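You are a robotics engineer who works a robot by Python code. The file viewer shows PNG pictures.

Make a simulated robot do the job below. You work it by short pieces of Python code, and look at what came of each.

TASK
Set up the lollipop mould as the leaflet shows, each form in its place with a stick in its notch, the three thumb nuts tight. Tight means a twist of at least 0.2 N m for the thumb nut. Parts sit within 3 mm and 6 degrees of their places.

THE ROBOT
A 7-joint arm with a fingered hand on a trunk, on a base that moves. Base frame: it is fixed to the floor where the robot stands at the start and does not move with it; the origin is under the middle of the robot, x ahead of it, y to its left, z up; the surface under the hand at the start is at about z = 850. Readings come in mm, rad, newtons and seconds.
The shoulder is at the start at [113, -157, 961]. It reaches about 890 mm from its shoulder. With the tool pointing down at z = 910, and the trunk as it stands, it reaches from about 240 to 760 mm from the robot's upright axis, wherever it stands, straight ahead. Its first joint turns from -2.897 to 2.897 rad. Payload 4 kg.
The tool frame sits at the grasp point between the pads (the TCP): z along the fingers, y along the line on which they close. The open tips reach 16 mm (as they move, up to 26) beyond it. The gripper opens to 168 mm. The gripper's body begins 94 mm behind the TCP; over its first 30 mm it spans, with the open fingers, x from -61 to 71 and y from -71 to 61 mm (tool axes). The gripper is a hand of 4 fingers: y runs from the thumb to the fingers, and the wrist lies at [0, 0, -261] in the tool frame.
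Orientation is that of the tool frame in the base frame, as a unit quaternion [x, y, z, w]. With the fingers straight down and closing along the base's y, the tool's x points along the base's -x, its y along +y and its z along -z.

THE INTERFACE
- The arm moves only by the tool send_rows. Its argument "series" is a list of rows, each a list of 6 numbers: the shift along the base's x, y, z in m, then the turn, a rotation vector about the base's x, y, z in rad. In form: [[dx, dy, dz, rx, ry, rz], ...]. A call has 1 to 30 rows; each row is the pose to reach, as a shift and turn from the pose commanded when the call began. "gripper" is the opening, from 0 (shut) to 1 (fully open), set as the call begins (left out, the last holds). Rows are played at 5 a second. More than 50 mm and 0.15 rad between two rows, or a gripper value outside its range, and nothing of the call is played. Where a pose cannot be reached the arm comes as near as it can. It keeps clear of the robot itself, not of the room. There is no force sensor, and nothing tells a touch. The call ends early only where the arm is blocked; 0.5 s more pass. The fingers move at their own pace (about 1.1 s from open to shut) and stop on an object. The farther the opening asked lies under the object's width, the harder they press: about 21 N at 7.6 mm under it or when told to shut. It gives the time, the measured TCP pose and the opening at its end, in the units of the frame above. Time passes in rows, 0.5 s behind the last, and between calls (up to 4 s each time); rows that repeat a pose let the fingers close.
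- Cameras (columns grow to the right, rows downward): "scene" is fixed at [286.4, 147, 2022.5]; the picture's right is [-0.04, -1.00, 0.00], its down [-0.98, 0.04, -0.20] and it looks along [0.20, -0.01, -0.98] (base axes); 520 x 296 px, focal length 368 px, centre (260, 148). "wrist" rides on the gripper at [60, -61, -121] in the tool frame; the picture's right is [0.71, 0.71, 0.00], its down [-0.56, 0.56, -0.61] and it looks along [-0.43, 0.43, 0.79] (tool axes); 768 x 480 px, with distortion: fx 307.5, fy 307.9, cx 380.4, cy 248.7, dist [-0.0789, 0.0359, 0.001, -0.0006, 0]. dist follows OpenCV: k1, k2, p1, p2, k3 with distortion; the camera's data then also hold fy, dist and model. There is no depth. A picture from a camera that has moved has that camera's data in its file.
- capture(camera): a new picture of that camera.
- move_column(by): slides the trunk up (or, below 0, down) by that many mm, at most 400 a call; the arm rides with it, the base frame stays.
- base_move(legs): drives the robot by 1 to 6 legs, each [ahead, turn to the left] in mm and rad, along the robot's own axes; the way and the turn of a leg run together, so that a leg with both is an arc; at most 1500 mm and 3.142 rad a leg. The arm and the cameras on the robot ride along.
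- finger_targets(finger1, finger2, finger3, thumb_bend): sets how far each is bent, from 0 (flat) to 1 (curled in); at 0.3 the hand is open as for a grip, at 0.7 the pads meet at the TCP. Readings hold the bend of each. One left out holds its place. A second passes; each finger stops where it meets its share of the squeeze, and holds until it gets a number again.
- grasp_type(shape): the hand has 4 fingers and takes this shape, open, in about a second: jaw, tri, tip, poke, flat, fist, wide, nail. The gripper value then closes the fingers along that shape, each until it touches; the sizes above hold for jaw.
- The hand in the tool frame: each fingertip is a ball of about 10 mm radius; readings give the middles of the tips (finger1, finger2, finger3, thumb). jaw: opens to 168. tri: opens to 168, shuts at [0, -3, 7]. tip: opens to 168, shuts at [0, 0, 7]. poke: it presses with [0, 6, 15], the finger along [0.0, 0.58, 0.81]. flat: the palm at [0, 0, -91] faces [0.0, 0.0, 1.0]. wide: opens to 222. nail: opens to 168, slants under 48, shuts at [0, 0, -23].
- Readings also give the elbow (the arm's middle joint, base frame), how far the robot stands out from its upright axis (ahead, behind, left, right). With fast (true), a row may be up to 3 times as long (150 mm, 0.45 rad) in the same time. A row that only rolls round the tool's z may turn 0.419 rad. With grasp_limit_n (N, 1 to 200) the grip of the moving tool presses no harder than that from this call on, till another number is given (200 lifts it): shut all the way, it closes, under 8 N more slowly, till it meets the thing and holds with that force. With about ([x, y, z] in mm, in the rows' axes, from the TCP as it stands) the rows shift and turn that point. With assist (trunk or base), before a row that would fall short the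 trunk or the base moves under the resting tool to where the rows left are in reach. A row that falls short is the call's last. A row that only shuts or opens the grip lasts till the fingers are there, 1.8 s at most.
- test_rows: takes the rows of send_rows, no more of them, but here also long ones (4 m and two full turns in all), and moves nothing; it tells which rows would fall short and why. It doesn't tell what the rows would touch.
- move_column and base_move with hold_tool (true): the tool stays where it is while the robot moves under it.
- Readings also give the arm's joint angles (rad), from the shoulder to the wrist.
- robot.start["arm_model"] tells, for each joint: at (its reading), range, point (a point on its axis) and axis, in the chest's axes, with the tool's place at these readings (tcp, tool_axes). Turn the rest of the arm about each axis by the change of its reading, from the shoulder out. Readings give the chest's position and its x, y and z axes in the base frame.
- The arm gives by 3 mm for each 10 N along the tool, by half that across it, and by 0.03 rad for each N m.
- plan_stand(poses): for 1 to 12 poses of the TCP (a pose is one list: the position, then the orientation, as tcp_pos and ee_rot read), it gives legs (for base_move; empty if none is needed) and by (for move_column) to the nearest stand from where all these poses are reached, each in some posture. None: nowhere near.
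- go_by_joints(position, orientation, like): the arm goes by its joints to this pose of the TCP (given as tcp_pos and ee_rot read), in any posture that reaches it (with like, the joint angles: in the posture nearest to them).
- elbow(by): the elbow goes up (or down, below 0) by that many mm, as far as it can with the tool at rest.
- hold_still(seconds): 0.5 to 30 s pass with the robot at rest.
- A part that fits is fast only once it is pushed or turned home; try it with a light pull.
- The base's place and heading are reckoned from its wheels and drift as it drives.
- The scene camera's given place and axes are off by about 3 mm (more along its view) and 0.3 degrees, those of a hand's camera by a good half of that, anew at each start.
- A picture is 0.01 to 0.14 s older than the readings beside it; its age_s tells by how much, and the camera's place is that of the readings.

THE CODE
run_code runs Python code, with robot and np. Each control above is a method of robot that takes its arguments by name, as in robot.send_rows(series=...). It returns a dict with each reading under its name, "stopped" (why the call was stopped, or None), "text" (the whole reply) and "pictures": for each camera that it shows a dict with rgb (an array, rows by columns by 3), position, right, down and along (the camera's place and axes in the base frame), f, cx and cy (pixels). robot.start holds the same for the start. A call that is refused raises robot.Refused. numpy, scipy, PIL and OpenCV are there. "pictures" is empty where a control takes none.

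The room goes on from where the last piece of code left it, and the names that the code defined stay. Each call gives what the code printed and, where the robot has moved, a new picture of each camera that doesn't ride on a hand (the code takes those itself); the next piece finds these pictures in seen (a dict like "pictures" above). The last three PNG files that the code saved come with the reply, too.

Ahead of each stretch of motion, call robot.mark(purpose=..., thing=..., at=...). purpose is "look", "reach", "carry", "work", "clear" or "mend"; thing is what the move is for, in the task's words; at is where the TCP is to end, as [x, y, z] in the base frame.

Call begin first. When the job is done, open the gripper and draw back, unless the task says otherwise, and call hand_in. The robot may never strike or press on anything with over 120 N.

Request:
begin()

```text
The code runs in /workdir/runs/start0.
time: 0.0
tcp_pos: [391.0, -211.6, 1094.2]
ee_rot: [0.0, 1.0, 0.0, 0.0]
finger_gap: 167.8
shape: jaw
bend: [0.3, 0.3, 0.3, 0.3]
fingertips: [[92.3, -0.2, 6.9], [-0.4, 93.6, 7.1], [-92.7, 0.3, 6.9], [0.2, -92.9, 6.7]]
joint angles: [1.243, -1.044, -0.143, 1.665, -0.024, 1.62, -1.745]
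elbow: [112.5, -157.8, 1308.1]
trunk travel left (down, up): [-525.0, 65.0]
robot x, y, heading: [-2.0, -2.1, 0.003]
stands out: [496.0, 255.0, 267.0, 317.0]
chest position: [0.2, -0.1, 1041.4]
chest axes: [[1.0, 0.0, 0.0], [0.0, 1.0, 0.0], [0.0, 0.0, 1.0]]
at 0 s; pictures: scene
```

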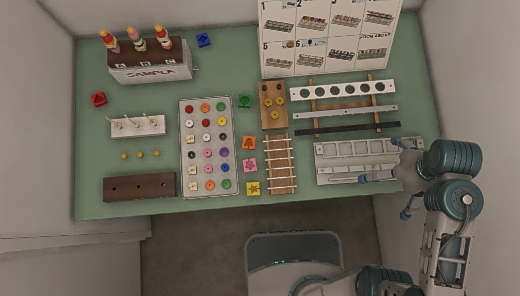

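```python
import numpy as np, cv2, os
from PIL import Image
print({k:v for k,v in robot.start.items() if k not in ('pictures','text')})
s=robot.capture(camera='scene')
w=robot.capture(camera='wrist')
ps=s['pictures']['scene']; pw=w['pictures']['wrist']
print({k:v for k,v in ps.items() if k!='rgb'})
print({k:v for k,v in pw.items() if k!='rgb'})
Image.fromarray(ps['rgb']).resize((1560,888),Image.LANCZOS).save('s.png')
Image.fromarray(pw['rgb']).resize((1536,960),Image.LANCZOS).save('w.png')
print(os.getcwd(), os.listdir('.'))
```

```text
{'stopped': None, 'time': 0.0, 'tcp_pos': [391.0, -211.6, 1094.2], 'ee_rot': [0.0, 1.0, 0.0, 0.0], 'finger_gap': 167.8, 'shape': 'jaw', 'bend': [0.3, 0.3, 0.3, 0.3], 'fingertips': [[92.3, -0.2, 6.9], [-0.4, 93.6, 7.1], [-92.7, 0.3, 6.9], [0.2, -92.9, 6.7]], 'joint angles': [1.243, -1.044, -0.143, 1.665, -0.024, 1.62, -1.745], 'elbow': [112.5, -157.8, 1308.1], 'trunk travel left (down, up)': [-525.0, 65.0], 'robot x, y, heading': [-2.0, -2.1, 0.003], 'stands out': [496.0, 255.0, 267.0, 317.0], 'chest position': [0.2, -0.1, 1041.4], 'chest axes': [[1.0, 0.0, 0.0], [0.0, 1.0, 0.0], [0.0, 0.0, 1.0]], 'arm_model': {'at': [1.24302, -1.04458, -0.14277, 1.66504, -0.02443, 1.61897, -1.74498], 'range': [[-2.86234, 2.86234], [-2.35619, 2.35619], [-1.46608, 2.05949], [0.03491, 2.56563], [-1.46608, 1.46608], [-2.00713, 2.00713], [-3.00197, 3.00197]], 'point': [[60.0, 0.0, -159.7], [113.4, -157.1, -79.7], [113.4, -157.1, 0.1], [111.8, -156.8, 264.8], [317.2, -198.1, 310.9], [390.9, -211.1, 314.6], [390.9, -211.1, 244.6]], 'axis': [[0.0, 0.0, -1.0], [0.0, 0.0, -1.0], [0.1972, 0.9804, 0.0], [0.1972, 0.9804, 0.0], [0.0474, -0.0096, -0.9988], [0.1733, 0.9849, -0.0012], [0.0, -0.0012, -1.0]], 'slides': [False, False, False, False, False, False, False], 'tcp':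 [390.9, -211.4, 53.8], 'tool_axes': [[-1.0, 0.0, 0.0], [0.0, 1.0, -0.0012], [0.0, -0.0012, -1.0]]}}
{'position': array([ 286.4,  147. , 2022.5]), 'right': array([-0.0442, -0.999 ,  0.    ]), 'down': array([-0.9787,  0.0433, -0.2009]), 'along': array([ 0.2007, -0.0089, -0.9796]), 'f': 368.4, 'cx': 260.0, 'cy': 148.0, 'age_s': 0.048}
{'position': array([ 330.4, -270.2, 1215.9]), 'right': array([-0.7069,  0.7073, -0.0015]), 'down': array([0.558 , 0.559 , 0.6133]), 'along': array([ 0.4347,  0.4327, -0.7898]), 'f': 307.5, 'cx': 380.4, 'cy': 248.7, 'fy': 307.9, 'dist': array([-0.0789,  0.0359,  0.001 , -0.0006,  0.    ]), 'model': 'radial', 'age_s': 0.046}
/workdir/runs/start0 ['now.json', '.link', '.new', '.mark', 's.png', 'w.png', '.shown', 'printed.txt', 'pics']
at 0 s; pictures: s.png, w.png
```

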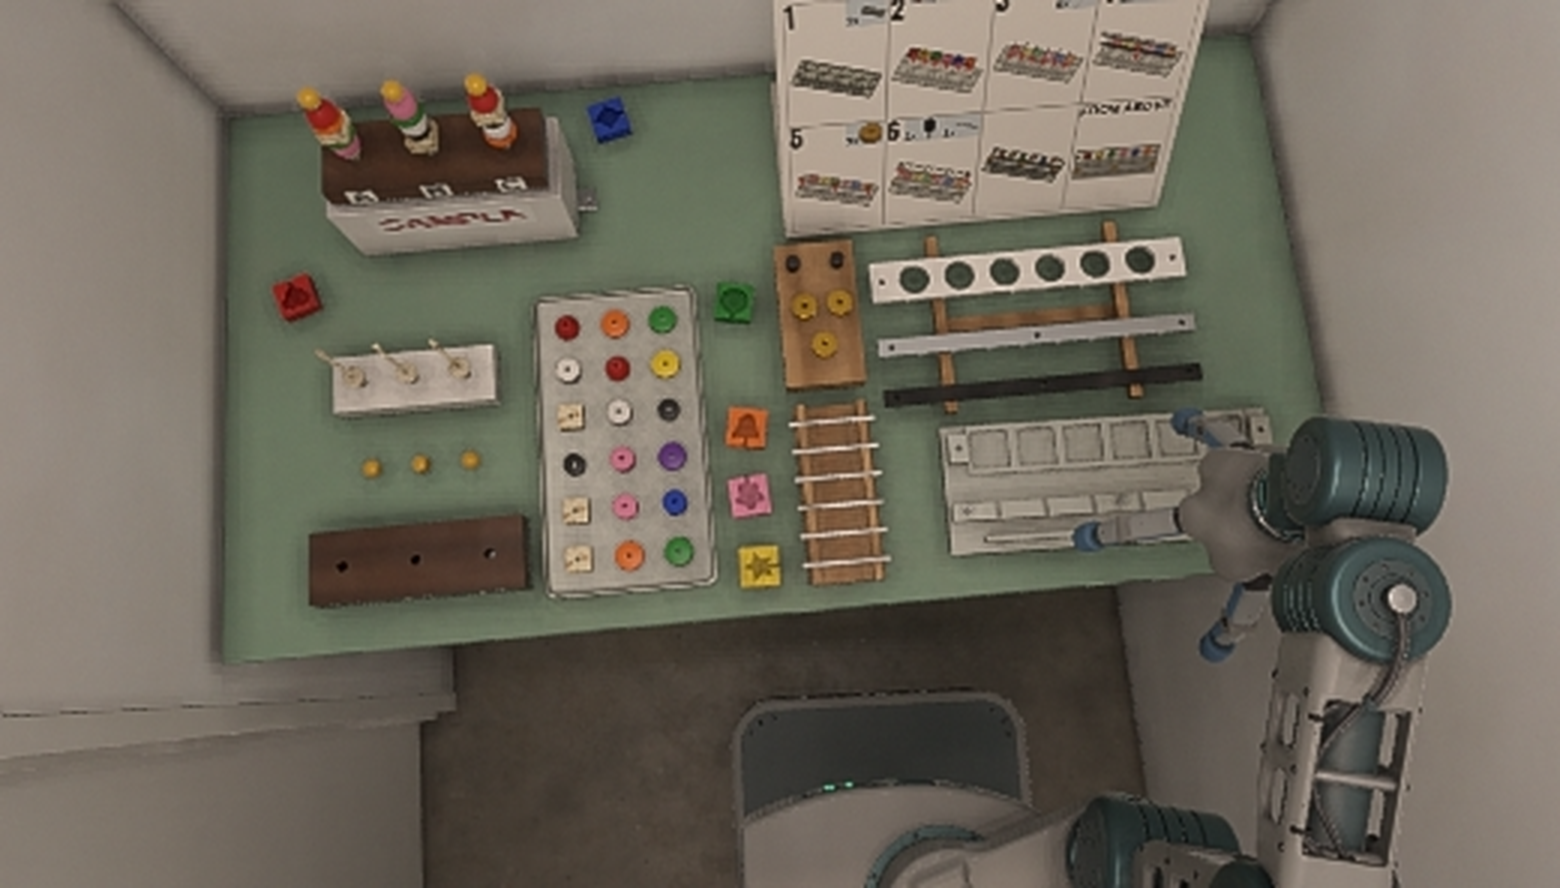

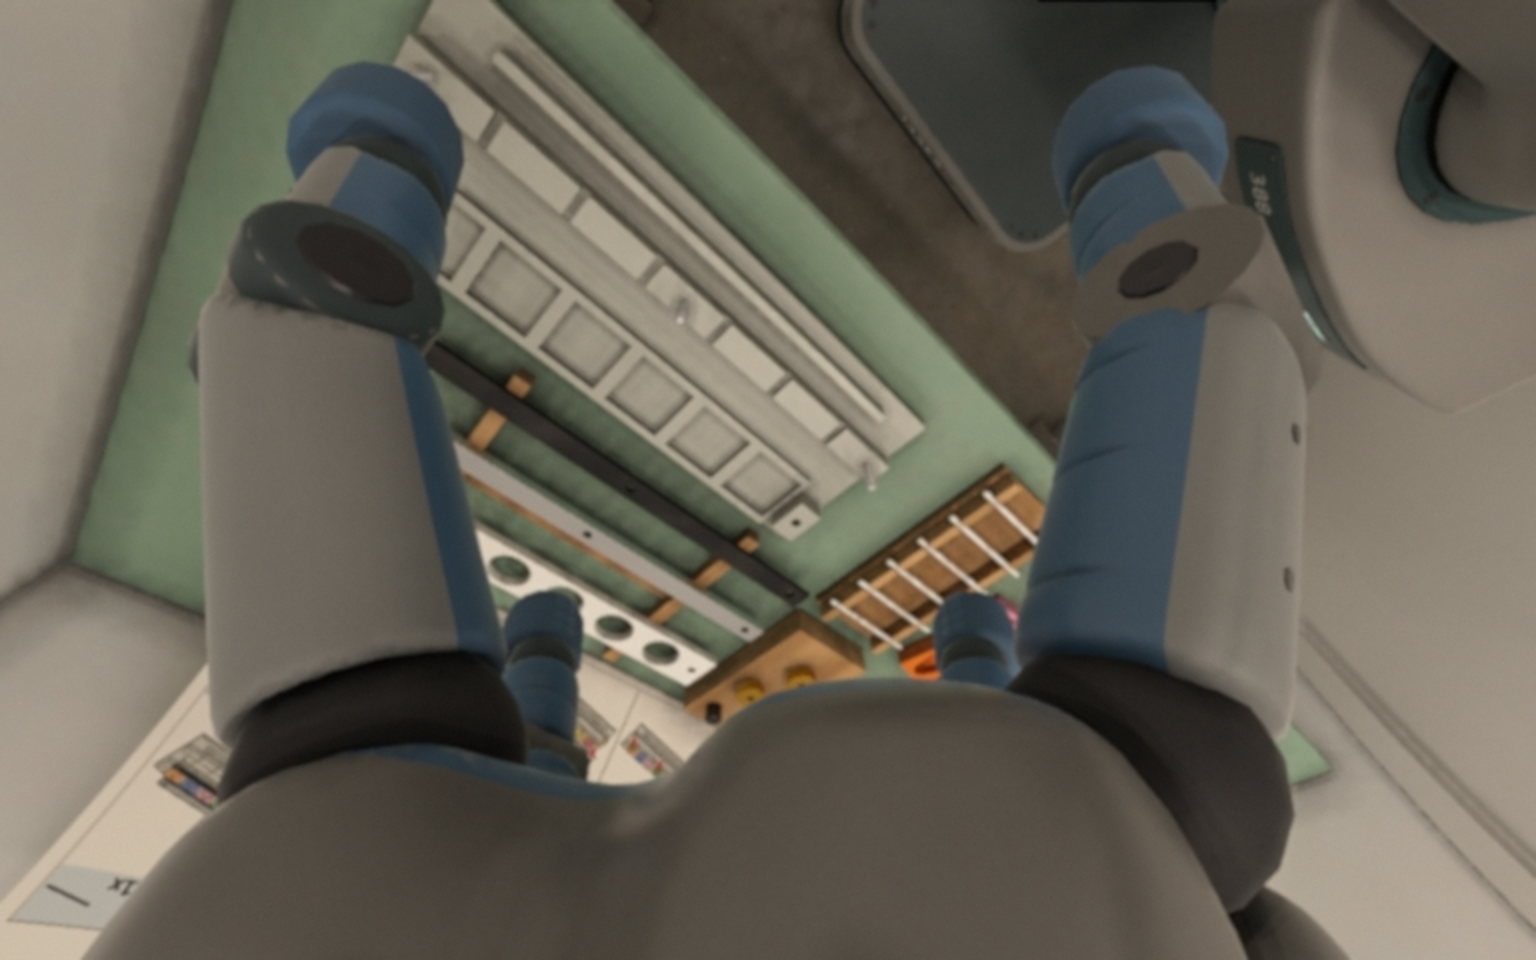

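```python
from scipy.spatial.transform import Rotation as Rot
def crop(img,x0,y0,x1,y1,k,name=None,interp=Image.BICUBIC):
    im=Image.fromarray(img[y0:y1,x0:x1]).resize(((x1-x0)*k,(y1-y0)*k),interp)
    if name: im.save(name)
    return im
def ray(p,u,v):
    if 'dist' in p:
        K=np.array([[p['f'],0,p['cx']],[0,p['fy'],p['cy']],[0,0,1.]])
        xy=cv2.undistortPointsIter(np.array([[[u,v]]],float),K,np.array(p['dist'],float),None,None,(cv2.TERM_CRITERIA_COUNT|cv2.TERM_CRITERIA_EPS,50,1e-9))[0,0]
    else: xy=np.array([(u-p['cx'])/p['f'],(v-p['cy'])/p['f']])
    d=xy[0]*np.array(p['right'])+xy[1]*np.array(p['down'])+np.array(p['along'])
    return d/np.linalg.norm(d)
def hit(p,u,v,z):
    d=ray(p,u,v); o=np.array(p['position']); return o+d*(z-o[2])/d[2]
def proj(p,X):
    X=np.atleast_2d(np.array(X,float))-np.array(p['position'])
    c=np.stack([X@np.array(p['right']),X@np.array(p['down']),X@np.array(p['along'])],1)
    x=c[:,0]/c[:,2]; y=c[:,1]/c[:,2]
    if 'dist' in p:
        k1,k2,p1,p2,k3=p['dist']; r2=x*x+y*y; f=1+k1*r2+k2*r2*r2+k3*r2**3
        xd=x*f+2*p1*x*y+p2*(r2+2*x*x); yd=y*f+p1*(r2+2*y*y)+2*p2*x*y
        return np.stack([xd*p['f']+p['cx'],yd*p['fy']+p['cy']],1)
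    return np.stack([x*p['f']+p['cx'],y*p['f']+p['cy']],1)
crop(ps['rgb'],250,0,410,85,9,'a.png')
crop(ps['rgb'],230,70,440,200,7,'b.png')
for n,(u,v) in dict(blue=(610,120),red=(297,297),green=(735,302),orange=(747,428),pink=(750,496),yellow=(760,566),mouldTL=(940,430),mouldBL=(950,556),mouldTR=(1268,408),leafL=(787,237),leafR=(1160,205),tabBL=(225,663),tabFL=(228,115),tabFR=(1250,35),tabBR=(1200,575)).items():
    print(n,hit(ps,u/3,v/3,850).round(0))
```

```text
blue [916. 315. 850.]
red [717. 666. 850.]
green [690. 179. 850.]
orange [546. 171. 850.]
pink [471. 171. 850.]
yellow [396. 163. 850.]
mouldTL [534. -38. 850.]
mouldBL [397. -38. 850.]
mouldTR [ 543. -397.  850.]
leafL [764. 118. 850.]
leafR [ 784. -306.  850.]
tabBL [320. 724. 850.]
tabFL [942. 755. 850.]
tabFR [ 991. -436.  850.]
tabBR [ 366. -301.  850.]
at 0 s; pictures: a.png, b.png
```

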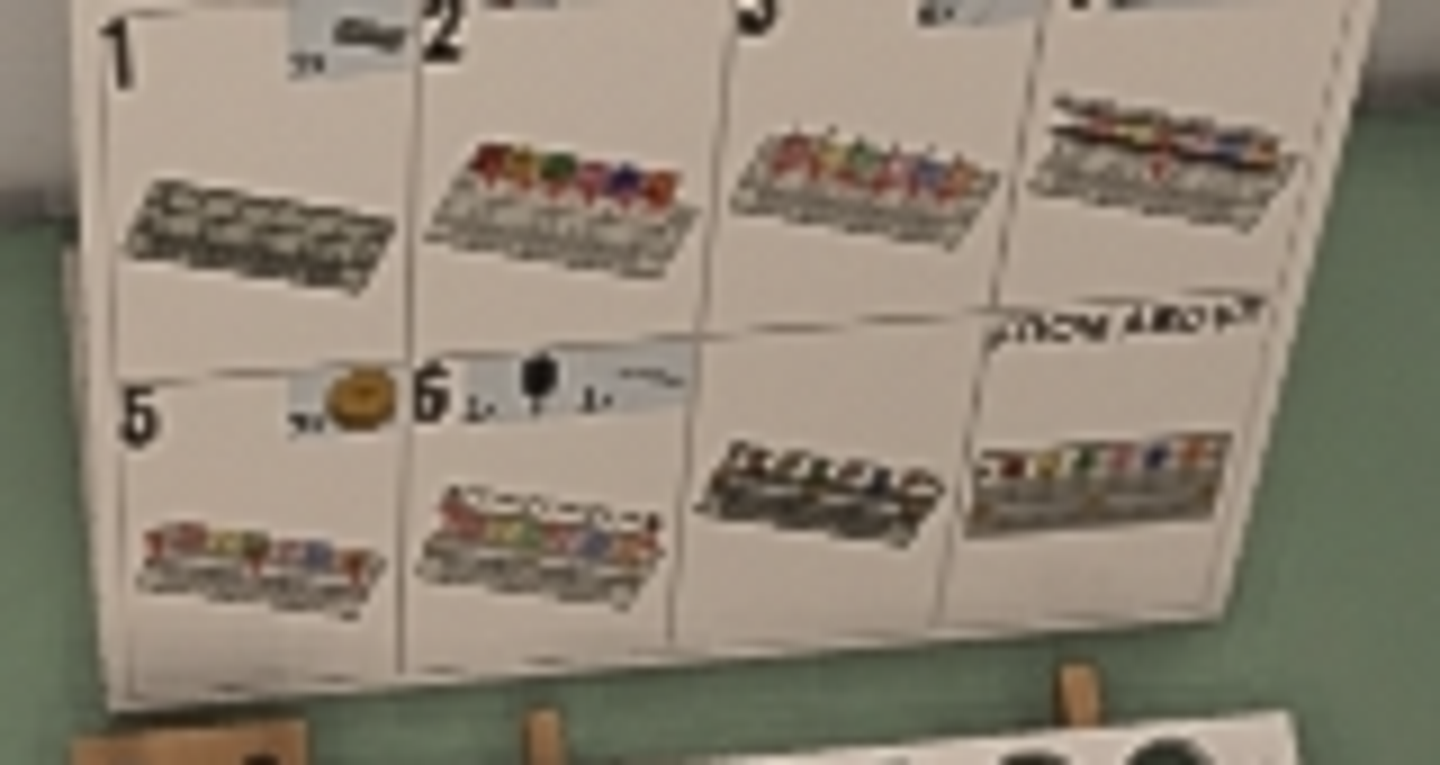

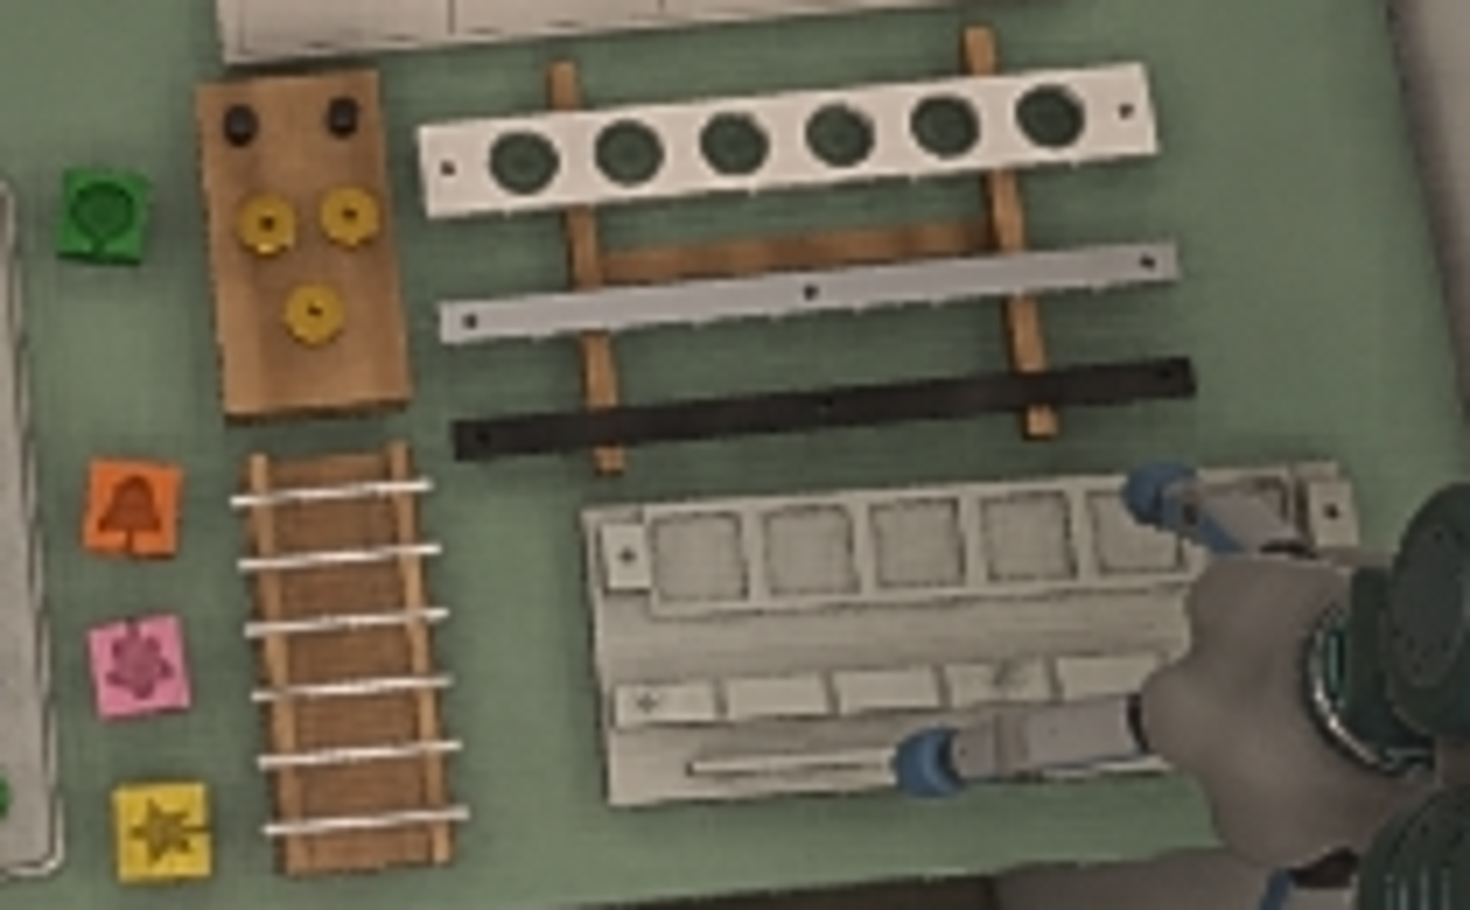

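```python
ims=[robot.capture(camera='scene')['pictures']['scene']['rgb'].astype(float) for i in range(8)]
sc0=np.mean(ims,0); print(np.std(ims,0).mean())
sc0u=np.clip(sc0*1.3,0,255).astype(np.uint8)
crop(sc0u,70,15,270,125,7,'a.png')
crop(sc0u,100,180,400,296,5,'b.png')
for z in (0,100,200,300,400):
    print(z,[hit(ps,u/3,v/3,z).round(0) for u,v in [(880,692),(735,740),(1028,735),(422,722),(455,708),(1115,590),(1142,790)]])
for pos in ([717,666,865],[916,315,865],[690,179,865],[520,-370,870],[400,163,865]):
    r=robot.plan_stand(poses=[pos+[0,1,0,0]])
    print(pos,r['text'])
```

```text
0.6910155272473703
0 [array([241., -30.,   0.]), array([170., 232.,   0.]), array([ 155., -287.,    0.]), array([225., 786.,   0.]), array([247., 728.,   0.]), array([ 403., -468.,    0.]), array([  53., -479.,    0.])]
100 [array([243., -21., 100.]), array([175., 228., 100.]), array([ 162., -266.,  100.]), array([228., 755., 100.]), array([249., 699., 100.]), array([ 397., -438.,  100.]), array([  65., -448.,  100.])]
200 [array([246., -12., 200.]), array([181., 223., 200.]), array([ 168., -244.,  200.]), array([231., 723., 200.]), array([251., 671., 200.]), array([ 391., -407.,  200.]), array([  76., -417.,  200.])]
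300 [array([248.,  -4., 300.]), array([187., 219., 300.]), array([ 175., -223.,  300.]), array([234., 691., 300.]), array([253., 642., 300.]), array([ 386., -377.,  300.]), array([  88., -386.,  300.])]
400 [array([250.,   5., 400.]), array([193., 215., 400.]), array([ 181., -201.,  400.]), array([237., 660., 400.]), array([255., 613., 400.]), array([ 380., -346.,  400.]), array([  99., -355.,  400.])]
[717, 666, 865] legs: [[0.0, 0.785], [530.3, 0.0], [0.0, -0.524]]
by: -100.0
[916, 315, 865] legs: [[0.0, 0.675], [480.2, 0.0], [0.0, -0.414]]
by: -100.0
[690, 179, 865] legs: [[0.0, 0.785], [106.1, 0.0], [0.0, -0.262]]
by: 0.0
[520, -370, 870] legs: []
by: 0.0
[400, 163, 865] legs: []
by: 0.0
at 0 s; pictures: scene, a.png, b.png
```

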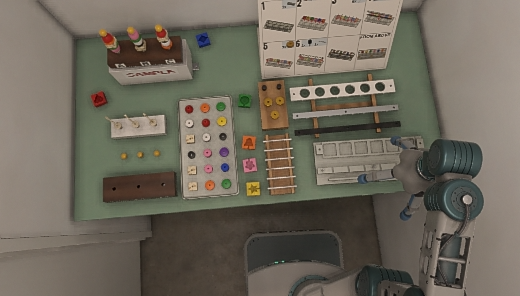

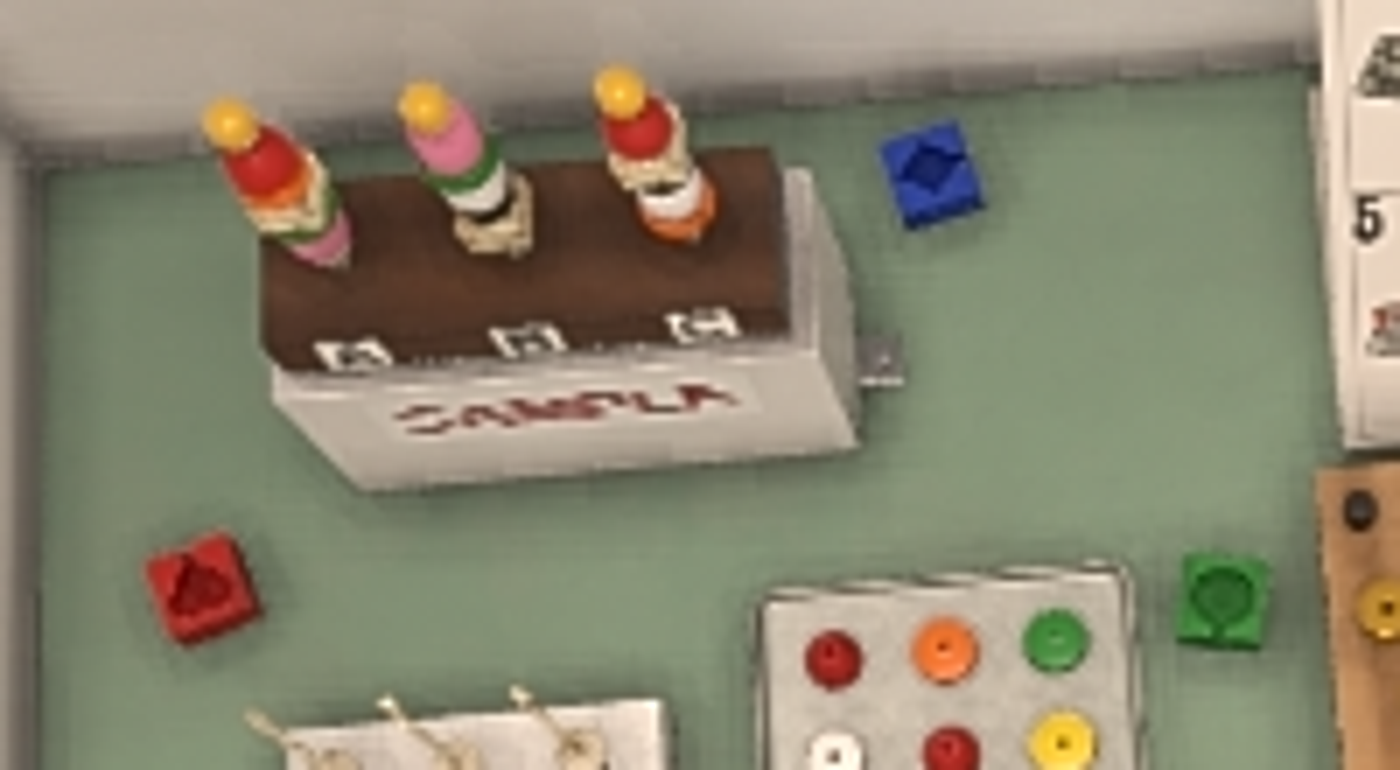

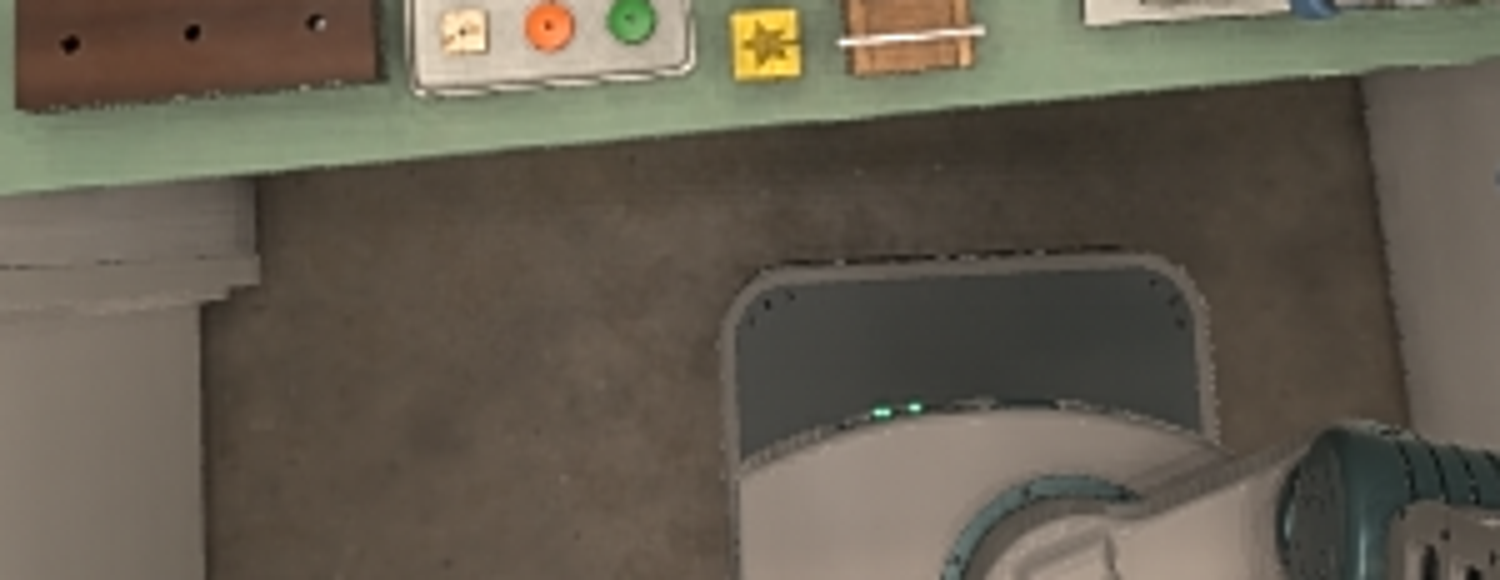

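```python
print(w['text'])
w2=robot.capture(camera='wrist'); print({k:v for k,v in w2['pictures']['wrist'].items() if k!='rgb'}, w2['tcp_pos'], w2['ee_rot'])
def tri(obs):
    A=np.zeros((3,3)); b=np.zeros(3)
    for p,u,v in obs:
        d=ray(p,u,v); M=np.eye(3)-np.outer(d,d); A+=M; b+=M@np.array(p['position'])
    X=np.linalg.solve(A,b)
    return X,[np.round(proj(p,X)[0]-[u,v],1) for p,u,v in obs]
print('led',tri([(pw,1316/2,330/2),(ps,279.5,262)]))
print('base corner',tri([(pw,1025/2,245/2),(ps,250,236.5)]))
print('post hole',tri([(pw,796/2,522/2),(ps,230+627/7-.5,70+554/7-.5)]))
print('mould corner',tri([(pw,925/2,432/2),(ps,230+610/7-.5,70+805/7-.5)]))
print('bar hole',tri([(pw,587/2,535/2),(ps,230+810/7-.5,70+292/7-.5)]))
print('bar hole L',tri([(pw,745/2,630/2),(ps,230+470/7-.5,70+321/7-.5)]))
print('plate hole L',tri([(pw,692/2,670/2),(ps,230+447/7-.5,70+167/7-.5)]))
f=lambda x,y,z:hit(ps,70+x/7-.5,15+y/7-.5,z).round(0)
print('wall back',f(930,92,850),f(100,165,850),f(1300,68,850),'left',f(42,300,850),f(40,700,850))
print('blue',f(925,165,870),f(907,228,850),f(985,208,850),'red',f(198,578,870),f(187,645,850),f(262,612,850))
print('sample',f(365,490,850),f(858,445,850))
print(open('now.json').read()[:1500]); print(os.listdir('pics'))
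```

```text
taken
Traceback (most recent call last):
  File "code4", line 2, in <module>
    w2=robot.capture(camera='wrist'); print({k:v for k,v in w2['pictures']['wrist'].items() if k!='rgb'}, w2['tcp_pos'], w2['ee_rot'])
                                                                                                          ~~^^^^^^^^^^^
KeyError: 'tcp_pos'
at 0 s; pictures: none, as the robot has not moved
```

```python
print(w2.keys()); print({k:v for k,v in w2['pictures']['wrist'].items() if k!='rgb'})
def tri(obs):
    A=np.zeros((3,3)); b=np.zeros(3)
    for p,u,v in obs:
        d=ray(p,u,v); M=np.eye(3)-np.outer(d,d); A+=M; b+=M@np.array(p['position'])
    X=np.linalg.solve(A,b)
    return X.round(1),[np.round(proj(p,X)[0]-[u,v],1) for p,u,v in obs]
print('led',tri([(pw,1316/2,330/2),(ps,279.5,262)]))
print('base corner',tri([(pw,1025/2,245/2),(ps,250,236.5)]))
print('post hole',tri([(pw,796/2,522/2),(ps,230+627/7-.5,70+554/7-.5)]))
print('mould corner',tri([(pw,925/2,432/2),(ps,230+610/7-.5,70+805/7-.5)]))
print('bar hole',tri([(pw,587/2,535/2),(ps,230+810/7-.5,70+292/7-.5)]))
print('bar hole L',tri([(pw,745/2,630/2),(ps,230+470/7-.5,70+321/7-.5)]))
print('plate hole L',tri([(pw,692/2,670/2),(ps,230+447/7-.5,70+167/7-.5)]))
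f=lambda x,y,z:hit(ps,70+x/7-.5,15+y/7-.5,z).round(0)
print('wall back',f(930,92,850),f(100,165,850),f(1300,68,850),'left',f(42,300,850),f(40,700,850))
print('blue',f(925,165,870),f(907,228,850),f(985,208,850),'red',f(198,578,870),f(187,645,850),f(262,612,850))
print('sample',f(365,490,850),f(858,445,850))
r=robot.test_rows(series=[[0.15,0.1,0,0,0,-0.78]]); print(r)
```

```text
dict_keys(['stopped', 'text', 'taken', 'pictures'])
{'position': array([ 330.4, -270.2, 1215.9]), 'right': array([-0.7069,  0.7073, -0.0015]), 'down': array([0.558 , 0.559 , 0.6133]), 'along': array([ 0.4347,  0.4327, -0.7898]), 'f': 307.5, 'cx': 380.4, 'cy': 248.7, 'fy': 307.9, 'dist': array([-0.0789,  0.0359,  0.001 , -0.0006,  0.    ]), 'model': 'radial', 'age_s': 0.046}
led (array([173. ,  93.7, 841.6]), [array([ 4.1, -3.2]), array([-0.6, -1.7])])
base corner (array([228.6, 196.1, 256.2]), [array([-0.2,  0.2]), array([0. , 0.2])])
post hole (array([512.3, -51.1, 878.2]), [array([ 1.2, -0.5]), array([ 0.2, -0.6])])
mould corner (array([402.8, -37.3, 862.3]), [array([ 2.5, -1.6]), array([ 0.1, -1.2])])
bar hole (array([ 633.6, -147.5,  872.8]), [array([ 1.6, -0.4]), array([ 0.5, -0.6])])
bar hole L (array([627.9,  11.2, 871.3]), [array([ 1.6, -0.6]), array([ 0.4, -0.8])])
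plate hole L (array([703.6,  16.9, 870.3]), [array([ 1.5, -0.5]), array([ 0.5, -0.7])])
wall back [963. 318. 850.] [942. 728. 850.] [968. 134. 850.] left [871. 753. 850.] [667. 743. 850.]
blue [913. 318. 870.] [890. 330. 850.] [899. 292. 850.] red [717. 662. 870.] [691. 674. 850.] [706. 639. 850.]
sample [765. 592. 850.] [778. 355. 850.]
{'stopped': None, 'text': 'every row is in reach\nfingertips at the last pose, as now bent (base frame): [[475.0, -46.0, 1088.0], [606.0, -45.0, 1088.0], [607.0, -177.0, 1088.0], [475.0, -178.0, 1088.0]]', 'every row is in reach': '', 'fingertips at the last pose, as now bent (base frame)': [[475.0, -46.0, 1088.0], [606.0, -45.0, 1088.0], [607.0, -177.0, 1088.0], [475.0, -178.0, 1088.0]], 'pictures': {}}
at 0 s; pictures: scene
```

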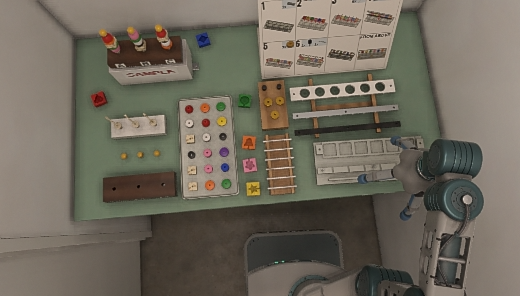

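```python
from scipy.optimize import least_squares
AM=robot.start['arm_model']
q0=np.array(AM['at']); PT=np.array(AM['point']); AX=np.array(AM['axis']); AX/=np.linalg.norm(AX,axis=1)[:,None]; RG=np.array(AM['range'])
def fk(q,pts=False):
    R=np.eye(3); t=np.zeros(3); P=[]
    for i in range(7):
        P.append(R@PT[i]+t)
        Ri=Rot.from_rotvec(AX[i]*(q[i]-q0[i])).as_matrix()
        t=t+R@(PT[i]-Ri@PT[i]); R=R@Ri
    p=R@np.array(AM['tcp'])+t; Rt=R@np.array(AM['tool_axes']).T
    return (p,Rt,np.array(P)) if pts else (p,Rt)
R0=np.diag([-1.,1,-1])
def Rz(d): return Rot.from_euler('z',d,degrees=True).as_matrix()
def ori(psi,tilt=0,tdir=0):
    # yaw psi; tool z leans by tilt toward azimuth tdir
    a=np.array([np.sin(np.radians(tdir)),-np.cos(np.radians(tdir)),0])
    return Rot.from_rotvec(a*np.radians(tilt)).as_matrix()@Rz(psi)@R0
def ik(p,R,base,cz,qi=None):
    Rb=Rz(np.degrees(base[2])); pl=Rb.T@(np.array(p,float)-[base[0],base[1],cz]); Rl=Rb.T@R
    best=None
    for j7 in (-2,0,2):
      for j1 in (1,0,-1):
        qs=q0.copy() if qi is None else np.array(qi); qs[6]=j7; qs[0]=j1; qs[1]=-0.6
        def res(q):
            a,b=fk(q); return np.r_[a-pl,300*Rot.from_matrix(b@Rl.T).as_rotvec(),0.3*q[4],0.05*(q[3]-1.4)]
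        r=least_squares(res,qs,bounds=(RG[:,0],RG[:,1]))
        if best is None or r.cost<best.cost: best=r
    return best.x.round(2),np.linalg.norm(best.fun[:6]).round(1)
print(ori(0,15,0)[:,2])
for u,v in [(298,261),(280,263),(320,262),(248,274),(340,268)]: print(hit(ps,u,v,845).round(0),end=' ')
print()
for u,v in [(150,211.5),(200,208.5),(250,204.5),(300,201),(350,197)]: print(hit(ps,u,v,850).round(0),end=' ')
print()
T={'red':([717,662,875],ori(-70)),'redup':([717,662,950],ori(-70)),'blue':([913,318,875],ori(14,15,14)),'studR':([452,-372,900],ori(-90)),'pinR':([520,-372,930],ori(-90)),'yellow':([396,163,875],ori(0)),'stick1':([398,75,880],ori(-90)),'plate':([712,-140,880],ori(-90))}
for base in [(135,215,0),(135,245,0)]:
    print(base)
    for n,(p,R) in T.items(): print('  ',n,*ik(p,R,base,1100))
```

```text
[ 0.25881905  0.         -0.96592583]
[169.  35. 845.] [165.  91. 845.] [163. -32. 845.] [137. 190. 845.] [143. -92. 845.] 
[339. 490. 850.] [341. 333. 850.] [347. 176. 850.] [350.  18. 850.] [ 356. -141.  850.] 
(135, 215, 0)
   red [-0.71  0.    1.02  0.93 -0.    1.19  0.36] 0.0
   redup [-0.71  0.    0.94  0.81 -0.    1.39  0.36] 0.0
   blue [ 0.07 -0.26  0.9   1.17 -0.02  0.81 -1.6 ] 0.0
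   studR [ 1.16  0.    0.76  1.31 -0.    1.07 -1.16] 0.0
   pinR [ 1.06  0.    0.86  1.03 -0.    1.26 -1.07] 0.0
   yellow [ 2.01 -2.36  0.22  2.3  -0.    0.62 -1.22] 0.0
   stick1 [ 2.46 -2.36  0.34  2.1  -0.    0.71 -0.11] 0.0
   plate [ 0.77 -0.23  0.75  1.4  -0.    0.99 -0.54] 0.0
(135, 245, 0)
   red [-0.67  0.    0.92  1.12 -0.    1.11  0.32] 0.0
   redup [-0.67  0.    0.82  1.02 -0.    1.3   0.32] 0.0
   blue [ 0.19 -0.36  0.91  1.17 -0.03  0.81 -1.62] 0.0
   studR [ 1.18  0.    0.88  1.09 -0.    1.17 -1.18] 0.0
   pinR [ 1.09  0.    1.03  0.72 -0.    1.4  -1.09] 0.0
   yellow [ 2.17 -2.36  0.25  2.25 -0.    0.64 -1.39] 0.0
   stick1 [ 2.59 -2.36  0.4   2.   -0.    0.74 -0.24] 0.0
   plate [ 0.64  0.    0.8   1.3  -0.    1.04 -0.64] 0.0
at 0 s; pictures: none, as the robot has not moved
```

```python
import pickle
CAM_T=np.array([60,-61,-121.])
cmd={'p':np.array(robot.start['tcp_pos'],float),'R':Rot.from_quat(robot.start['ee_rot']).as_matrix()}
last={'r':robot.start}
def slerp(Ra,Rb,t): return Rot.from_rotvec(t*Rot.from_matrix(Rb@Ra.T).as_rotvec()).as_matrix()@Ra
def plan(wps,v=45,wv=0.14,blend=40,vend=None,acc=18):
    # wps: [(p,R)], flowing path from the commanded pose; corners rounded; returns poses, one per row
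    P=[cmd['p']]+[np.array(w[0],float) for w in wps]; Rs=[cmd['R']]+[w[1] for w in wps]
    L=[max(np.linalg.norm(P[i+1]-P[i]),np.linalg.norm(Rot.from_matrix(Rs[i+1]@Rs[i].T).as_rotvec())*v/wv,1e-6) for i in range(len(P)-1)]
    S=np.r_[0,np.cumsum(L)]
    def lin(s):
        i=min(np.searchsorted(S,s,side='right')-1,len(L)-1); t=(s-S[i])/L[i]
        return P[i]+(P[i+1]-P[i])*t, slerp(Rs[i],Rs[i+1],t)
    def at(s):
        for i in range(1,len(P)-1):
            b=min(blend,L[i-1]*0.5,L[i]*0.5)
            if abs(s-S[i])<b:
                t=(s-S[i]+b)/(2*b); pa,Ra=lin(S[i]-b); pb,Rb=lin(S[i]+b)
                return (1-t)**2*pa+2*t*(1-t)*P[i]+t*t*pb, slerp(slerp(Ra,Rs[i],t),slerp(Rs[i],Rb,t),t)
        return lin(s)
    tot=S[-1]; ss=np.linspace(0,tot,2001); mid=(ss[1:]+ss[:-1])/2
    vv=np.minimum(v,np.minimum(np.sqrt(2*acc*mid+9),np.sqrt(2*(acc if vend is None else vend)*(tot-mid)+4)))
    tt=np.r_[0,np.cumsum(np.diff(ss)/vv)]; n=max(1,int(np.ceil(tt[-1])))
    return [at(np.interp(tt[-1]*k/n,tt,ss)) for k in range(1,n+1)]
def rows_of(poses): return [list(map(float,np.r_[(p-cmd['p'])/1000,Rot.from_matrix(R@cmd['R'].T).as_rotvec()])) for p,R in poses]
def meas(r=None):
    r=r or last['r']; return np.array(r['tcp_pos'],float),Rot.from_quat(r['ee_rot']).as_matrix()
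def report(r):
    p,R=meas(r)
    print('t',r['time'],'stop',r['stopped'],'tcp',p,'err',(p-cmd['p']).round(1),(1000*Rot.from_matrix(R@cmd['R'].T).as_rotvec()).round(1),'gap',r['finger_gap'],'q',np.round(r['joint angles'],2),'chest',r['chest position'])
def send(poses,quiet=False,**kw):
    for i in range(0,len(poses),30):
        ch=poses[i:i+30]
        r=robot.send_rows(series=rows_of(ch),**kw); last['r']=r; kw.pop('gripper',None)
        cmd['p'],cmd['R']=ch[-1][0].copy(),ch[-1][1].copy()
        if r['stopped'] or np.linalg.norm(meas(r)[0]-cmd['p'])>8:
            print('!!',r['text']); report(r); return r
    if not quiet: report(r)
    return r
def test(poses):
    k=max(1,int(np.ceil(len(poses)/29))); ps_=poses[::-1][::k][::-1]
    return robot.test_rows(series=rows_of(ps_))['text']
def go(wps,v=45,wv=0.14,blend=40,vend=None,acc=18,**kw):
    poses=plan(wps,v,wv,blend,vend,acc); t=test(poses)
    if not t.startswith('every row is in reach'): print(t); raise RuntimeError('not in reach')
    return send(poses,**kw)
PICS={}
def snap(name,k=2,n=3,save=True):
    L=[robot.capture(camera='wrist')['pictures']['wrist'] for i in range(n)]
    p=dict(L[-1]); p['rgb']=np.mean([l['rgb'] for l in L],0).round().astype(np.uint8)
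    p['tcp'],p['R']=meas(); p['tips']=last['r']['fingertips']; p['q']=last['r']['joint angles']; p['cmd']=(cmd['p'].copy(),cmd['R'].copy()); p['chest']=last['r']['chest position']
    PICS[name]=p; pickle.dump(PICS,open('PICS.pkl','wb'))
    if save: Image.fromarray(p['rgb']).resize((768*k,480*k),Image.BICUBIC).save(name+'.png')
    return p
pw['tcp'],pw['R']=meas(robot.start); PICS['w0']=pw
Rv=ori(-45+2.6,32,2.6); pv=np.array([662,-205,1098])-Rv@CAM_T
print(pv); print(test(plan([(pv,Rv)])))
robot.mark(purpose='look',thing='leaflet',at=pv.round().tolist())
r=robot.grasp_type(shape='tip'); last['r']=r; print(r['text'])
go([(pv,Rv)])
p=snap('L1'); print(p['R'].T@(p['position']-p['tcp']))
Image.fromarray(p['rgb'][::-1,::-1]).resize((1536,960),Image.BICUBIC).save('L1.png')
```

```text
[ 798.50638055 -198.09344608 1040.7260305 ]
would fall short: row 10, 11, 12 (row 10: joint 4 at its end (1 is at the shoulder); short by 24.0 mm and 0.052 rad; another posture of the arm reaches the last pose; with assist the robot looks for a place from which the rows are in reach)
fingertips at the last pose, as now bent (base frame): [[743.0, -135.0, 1000.0], [855.0, -130.0, 1070.0], [861.0, -261.0, 1070.0], [749.0, -266.0, 1001.0]]
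time: 0.9
tcp_pos: [391.1, -211.6, 1094.2]
ee_rot: [0.0, 1.0, 0.0, 0.0]
finger_gap: 167.8
shape: tip
bend: [0.07, 0.3, 0.07, 0.3]
fingertips: [[120.6, -0.5, -10.8], [-0.4, 93.6, 7.1], [-120.4, -0.1, -10.3], [0.2, -92.9, 6.7]]
joint angles: [1.243, -1.045, -0.143, 1.665, -0.024, 1.62, -1.745]
elbow: [112.5, -157.8, 1308.1]
trunk travel left (down, up): [-525.0, 65.0]
robot x, y, heading: [-2.0, -2.1, 0.003]
stands out: [525.0, 255.0, 267.0, 317.0]
chest position: [0.2, -0.1, 1041.4]
chest axes: [[1.0, 0.0, 0.0], [0.0, 1.0, 0.0001], [0.0, -0.0001, 1.0]]
would fall short: row 10, 11, 12 (row 10: joint 4 at its end (1 is at the shoulder); short by 24.0 mm and 0.052 rad; another posture of the arm reaches the last pose; with assist the robot looks for a place from which the rows are in reach)
fingertips at the last pose, as now bent (base frame): [[717.0, -116.0, 1004.0], [855.0, -130.0, 1070.0], [869.0, -280.0, 1095.0], [749.0, -266.0, 1001.0]]
Traceback (most recent call last):
  File "code7", line 60, in <module>
    go([(pv,Rv)])
    ~~^^^^^^^^^^^
  File "code7", line 45, in go
    if not t.startswith('every row is in reach'): print(t); raise RuntimeError('not in reach')
                                                            ^^^^^^^^^^^^^^^^^^^^^^^^^^^^^^^^^^
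RuntimeError: not in reach
at 1 s; pictures: scene
```

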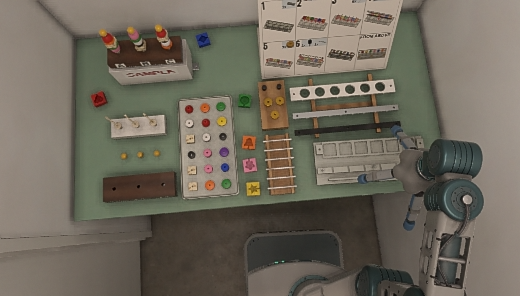

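```python
for tilt,c in [(40,[650,-205,1085]),(38,[640,-195,1085]),(45,[655,-200,1070])]:
    Rv=ori(-45+2.6,tilt,2.6); pv=np.array(c)-Rv@CAM_T
    print(tilt,pv.round(),test(plan([(pv,Rv)])))
    cam=dict(pw); Rc=pw['R'].T@np.stack([pw['right'],pw['down'],pw['along']],1); W=Rv@Rc
    cam.update(position=np.array(c,float),right=W[:,0],down=W[:,1],along=W[:,2])
    up=np.array([0.574,0.02,0.819])
    print(proj(cam,[np.array([779,-200,850])+up*s for s in (0,140,290)]).round(), proj(cam,[np.array([784,-306,850])+up*140,np.array([774,-94,850])+up*140]).round())
```

```text
40 [ 793. -198. 1047.] would fall short: row 9, 10, 11, 12 (row 9: joint 4, 5 at its end (1 is at the shoulder); short by 31.0 mm and 0.087 rad; another posture of the arm reaches the last pose; with assist the robot looks for a place from which the rows are in reach)
fingertips at the last pose, as now bent (base frame): [[717.0, -115.0, 1000.0], [845.0, -129.0, 1085.0], [856.0, -280.0, 1110.0], [750.0, -265.0, 1000.0]]
[[379. -90.]
 [379. 151.]
 [378. 318.]] [[240. 153.]
 [517. 153.]]
38 [ 782. -188. 1042.] would fall short: row 9, 10, 11, 12 (row 9: joint 4, 5 at its end (1 is at the shoulder); short by 21.0 mm and 0.052 rad; another posture of the arm reaches the last pose; with assist the robot looks for a place from which the rows are in reach)
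fingertips at the last pose, as now bent (base frame): [[704.0, -106.0, 998.0], [835.0, -119.0, 1078.0], [847.0, -270.0, 1103.0], [737.0, -256.0, 997.0]]
[[364. -48.]
 [366. 169.]
 [367. 329.]] [[234. 170.]
 [498. 170.]]
45 [ 801. -193. 1045.] would fall short: row 8, 9, 10, 11, 12 (row 8: joint 4, 5 at its end (1 is at the shoulder); short by 21.0 mm and 0.052 rad; another posture of the arm reaches the last pose; with assist the robot looks for a place from which the rows are in reach)
fingertips at the last pose, as now bent (base frame): [[729.0, -110.0, 992.0], [849.0, -125.0, 1087.0], [858.0, -276.0, 1113.0], [762.0, -260.0, 994.0]]
[[ 370. -155.]
 [ 372.  137.]
 [ 373.  306.]] [[225. 139.]
 [520. 139.]]
at 1 s; pictures: scene
```

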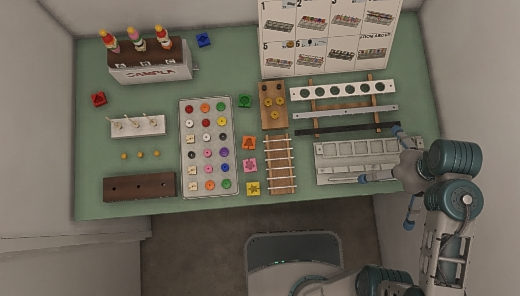

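```python
def t1(wps,**k):
    t=test(plan(wps,**k)); return t.split('\n')[0][:230]
for n,p_,R_ in [('green',[690,179,875],ori(-90)),('pin',[735,70,900],ori(-90)),('plate',[712,-140,880],ori(-90)),('orange',[546,171,875],ori(-90)),('yellow',[396,163,875],ori(0)),('pinR',[520,-372,900],ori(-90))]:
    print(n,t1([(p_,R_)]))
for tilt,c in [(32,[662,-205,1040]),(30,[640,-190,1100]),(30,[620,-180,1110]),(30,[640,-100,1100]),(30,[640,0,1100])]:
    Rv=ori(-45+2.6,tilt,2.6); pv=np.array(c)-Rv@CAM_T
    print(tilt,c,pv.round(),t1([(pv,Rv)]),ik(pv,Rv,(0,0,0),1041))
```

```text
green every row is in reach
pin every row is in reach
plate every row is in reach
orange every row is in reach
yellow every row is in reach
pinR every row is in reach
32 [662, -205, 1040] [ 799. -198.  983.] would fall short: row 9, 10, 11, 12 (row 9: joint 4, 5 at its end (1 is at the shoulder); short by 22.0 mm and 0.052 rad; another posture of the arm reaches the last pose; with assist the robot looks for a place from which the row (array([ 0.88, -0.7 ,  0.8 ,  0.87, -0.2 ,  0.91, -0.82]), np.float64(0.0))
30 [640, -190, 1100] [ 774. -183. 1038.] would fall short: row 10, 11 (row 10: joint 4, 5 at its end (1 is at the shoulder); short by 20.0 mm and 0.07 rad; another posture of the arm reaches the last pose; with assist the robot looks for a place from which the rows are i (array([ 0.85, -0.68,  0.7 ,  0.84, -0.23,  1.08, -0.77]), np.float64(0.0))
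30 [620, -180, 1110] [ 754. -173. 1048.] would fall short: row 11 (row 11: joint 4, 5 at its end (1 is at the shoulder); short by 11.0 mm and 0.035 rad; another posture of the arm reaches the last pose; with assist the robot looks for a place from which the rows are in r (array([ 0.95, -0.83,  0.64,  0.9 , -0.18,  1.08, -0.78]), np.float64(0.0))
30 [640, -100, 1100] [ 774.  -93. 1038.] every row is in reach (array([ 0.7 , -0.71,  0.56,  1.07, -0.03,  0.99, -0.79]), np.float64(0.0))
30 [640, 0, 1100] [ 774.    7. 1038.] every row is in reach (array([ 0.11, -0.15,  0.38,  1.34, -0.  ,  0.9 , -0.79]), np.float64(0.0))
at 1 s; pictures: scene
```

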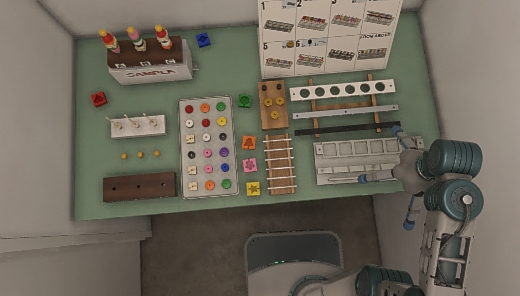

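```python
az=-14
Rv=ori(-45+az,31,az); pv=np.array([655,-140,1098])-Rv@CAM_T
print(pv.round(),t1([(pv,Rv)]))
robot.mark(purpose='look',thing='leaflet',at=pv.round().tolist())
go([(pv,Rv)])
p=snap('L1',save=False); print(p['R'].T@(p['position']-p['tcp']))
Image.fromarray(p['rgb'][::-1,::-1]).resize((1536,960),Image.BICUBIC).save('L1.png')
```

```text
[ 787. -172. 1038.] every row is in reach
t 3.9 stop None tcp [ 785.2 -170.8 1039.7] err [-1.6  1.3  1.4] [3.1 3.8 1.8] gap 167.8 q [ 0.81 -0.88  1.06  0.15  0.82  1.35 -1.32] chest [0.3, -0.1, 1040.9]
[  62.10269802  -58.61866949 -119.77798832]
at 4 s; pictures: scene, L1.png
```

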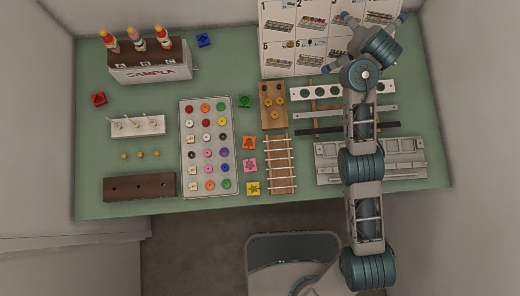

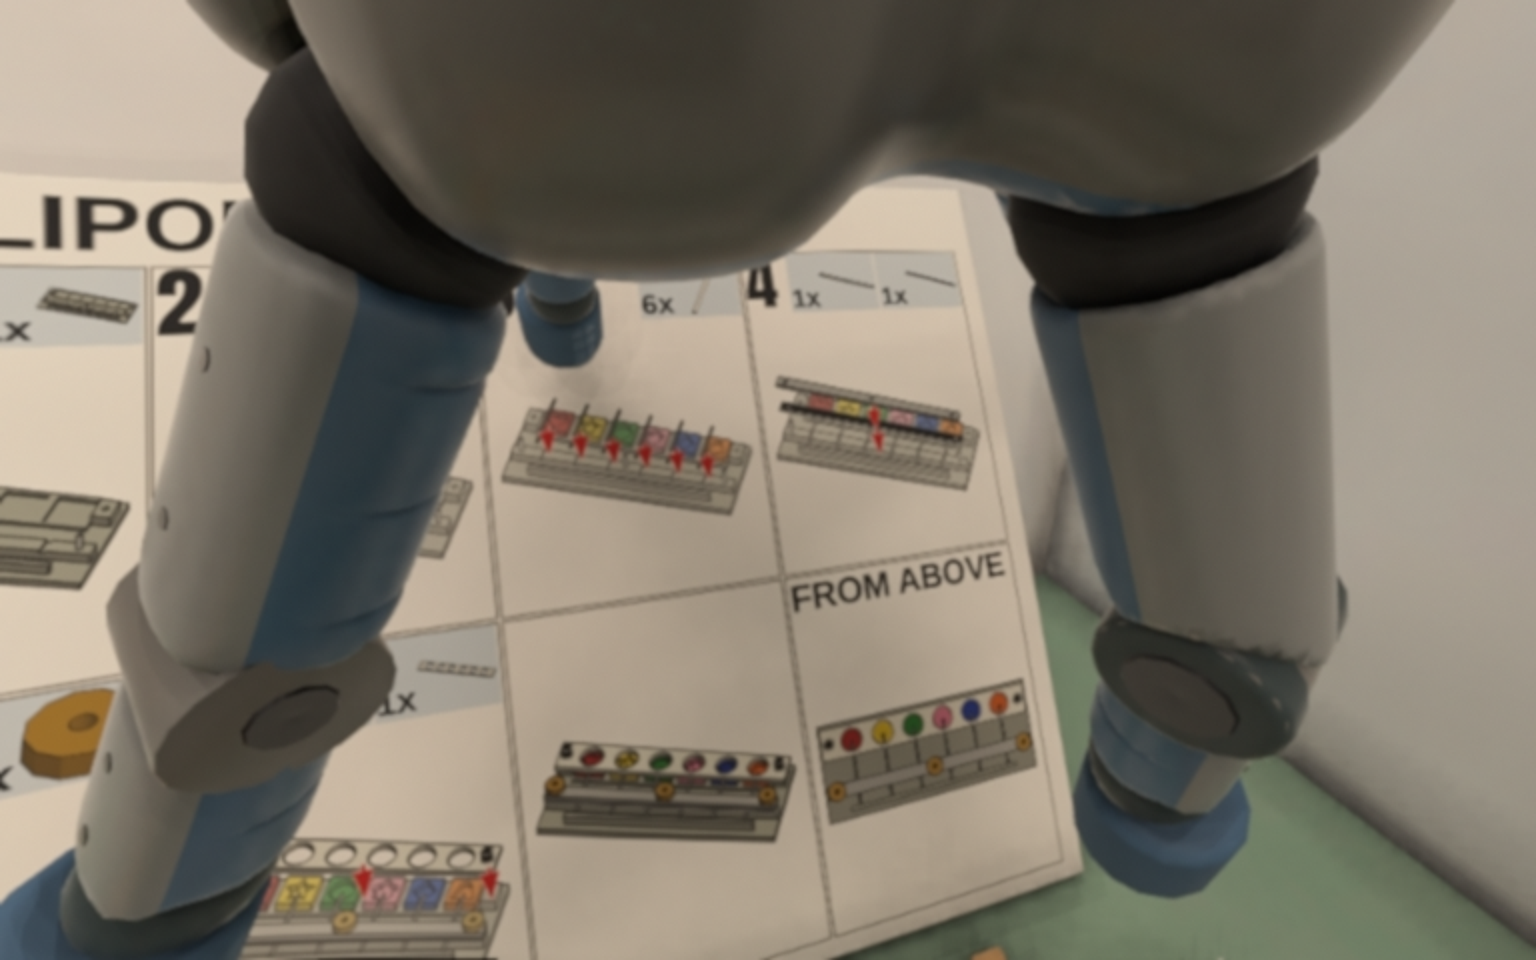

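```python
im=p['rgb'][::-1,::-1]
a=crop(im,240,120,510,270,5); b=crop(im,255,330,525,430,5)
o=Image.new('RGB',(1350,1250)); o.paste(a,(0,0)); o.paste(b,(0,750)); o.save('a.png')
az=0
Rv=ori(-45+az,27,az); pv=np.array([645,12,1100])-Rv@CAM_T
robot.mark(purpose='look',thing='leaflet',at=pv.round().tolist())
go([(pv,Rv)])
p=snap('L2',save=False); print(p['R'].T@(p['position']-p['tcp']))
Image.fromarray(p['rgb'][::-1,::-1]).resize((1536,960),Image.BICUBIC).save('L2.png')
```

```text
t 5.7 stop None tcp [ 775.1   11.7 1033.1] err [-1.1 -1.   2.1] [-4.1 -3.4 -1.1] gap 167.8 q [ 0.73 -1.09  0.98  0.33  0.74  1.32 -1.19] chest [0.8, -0.7, 1042.8]
[  62.02555537  -59.07757886 -119.55500892]
at 6 s; pictures: scene, a.png, L2.png
```

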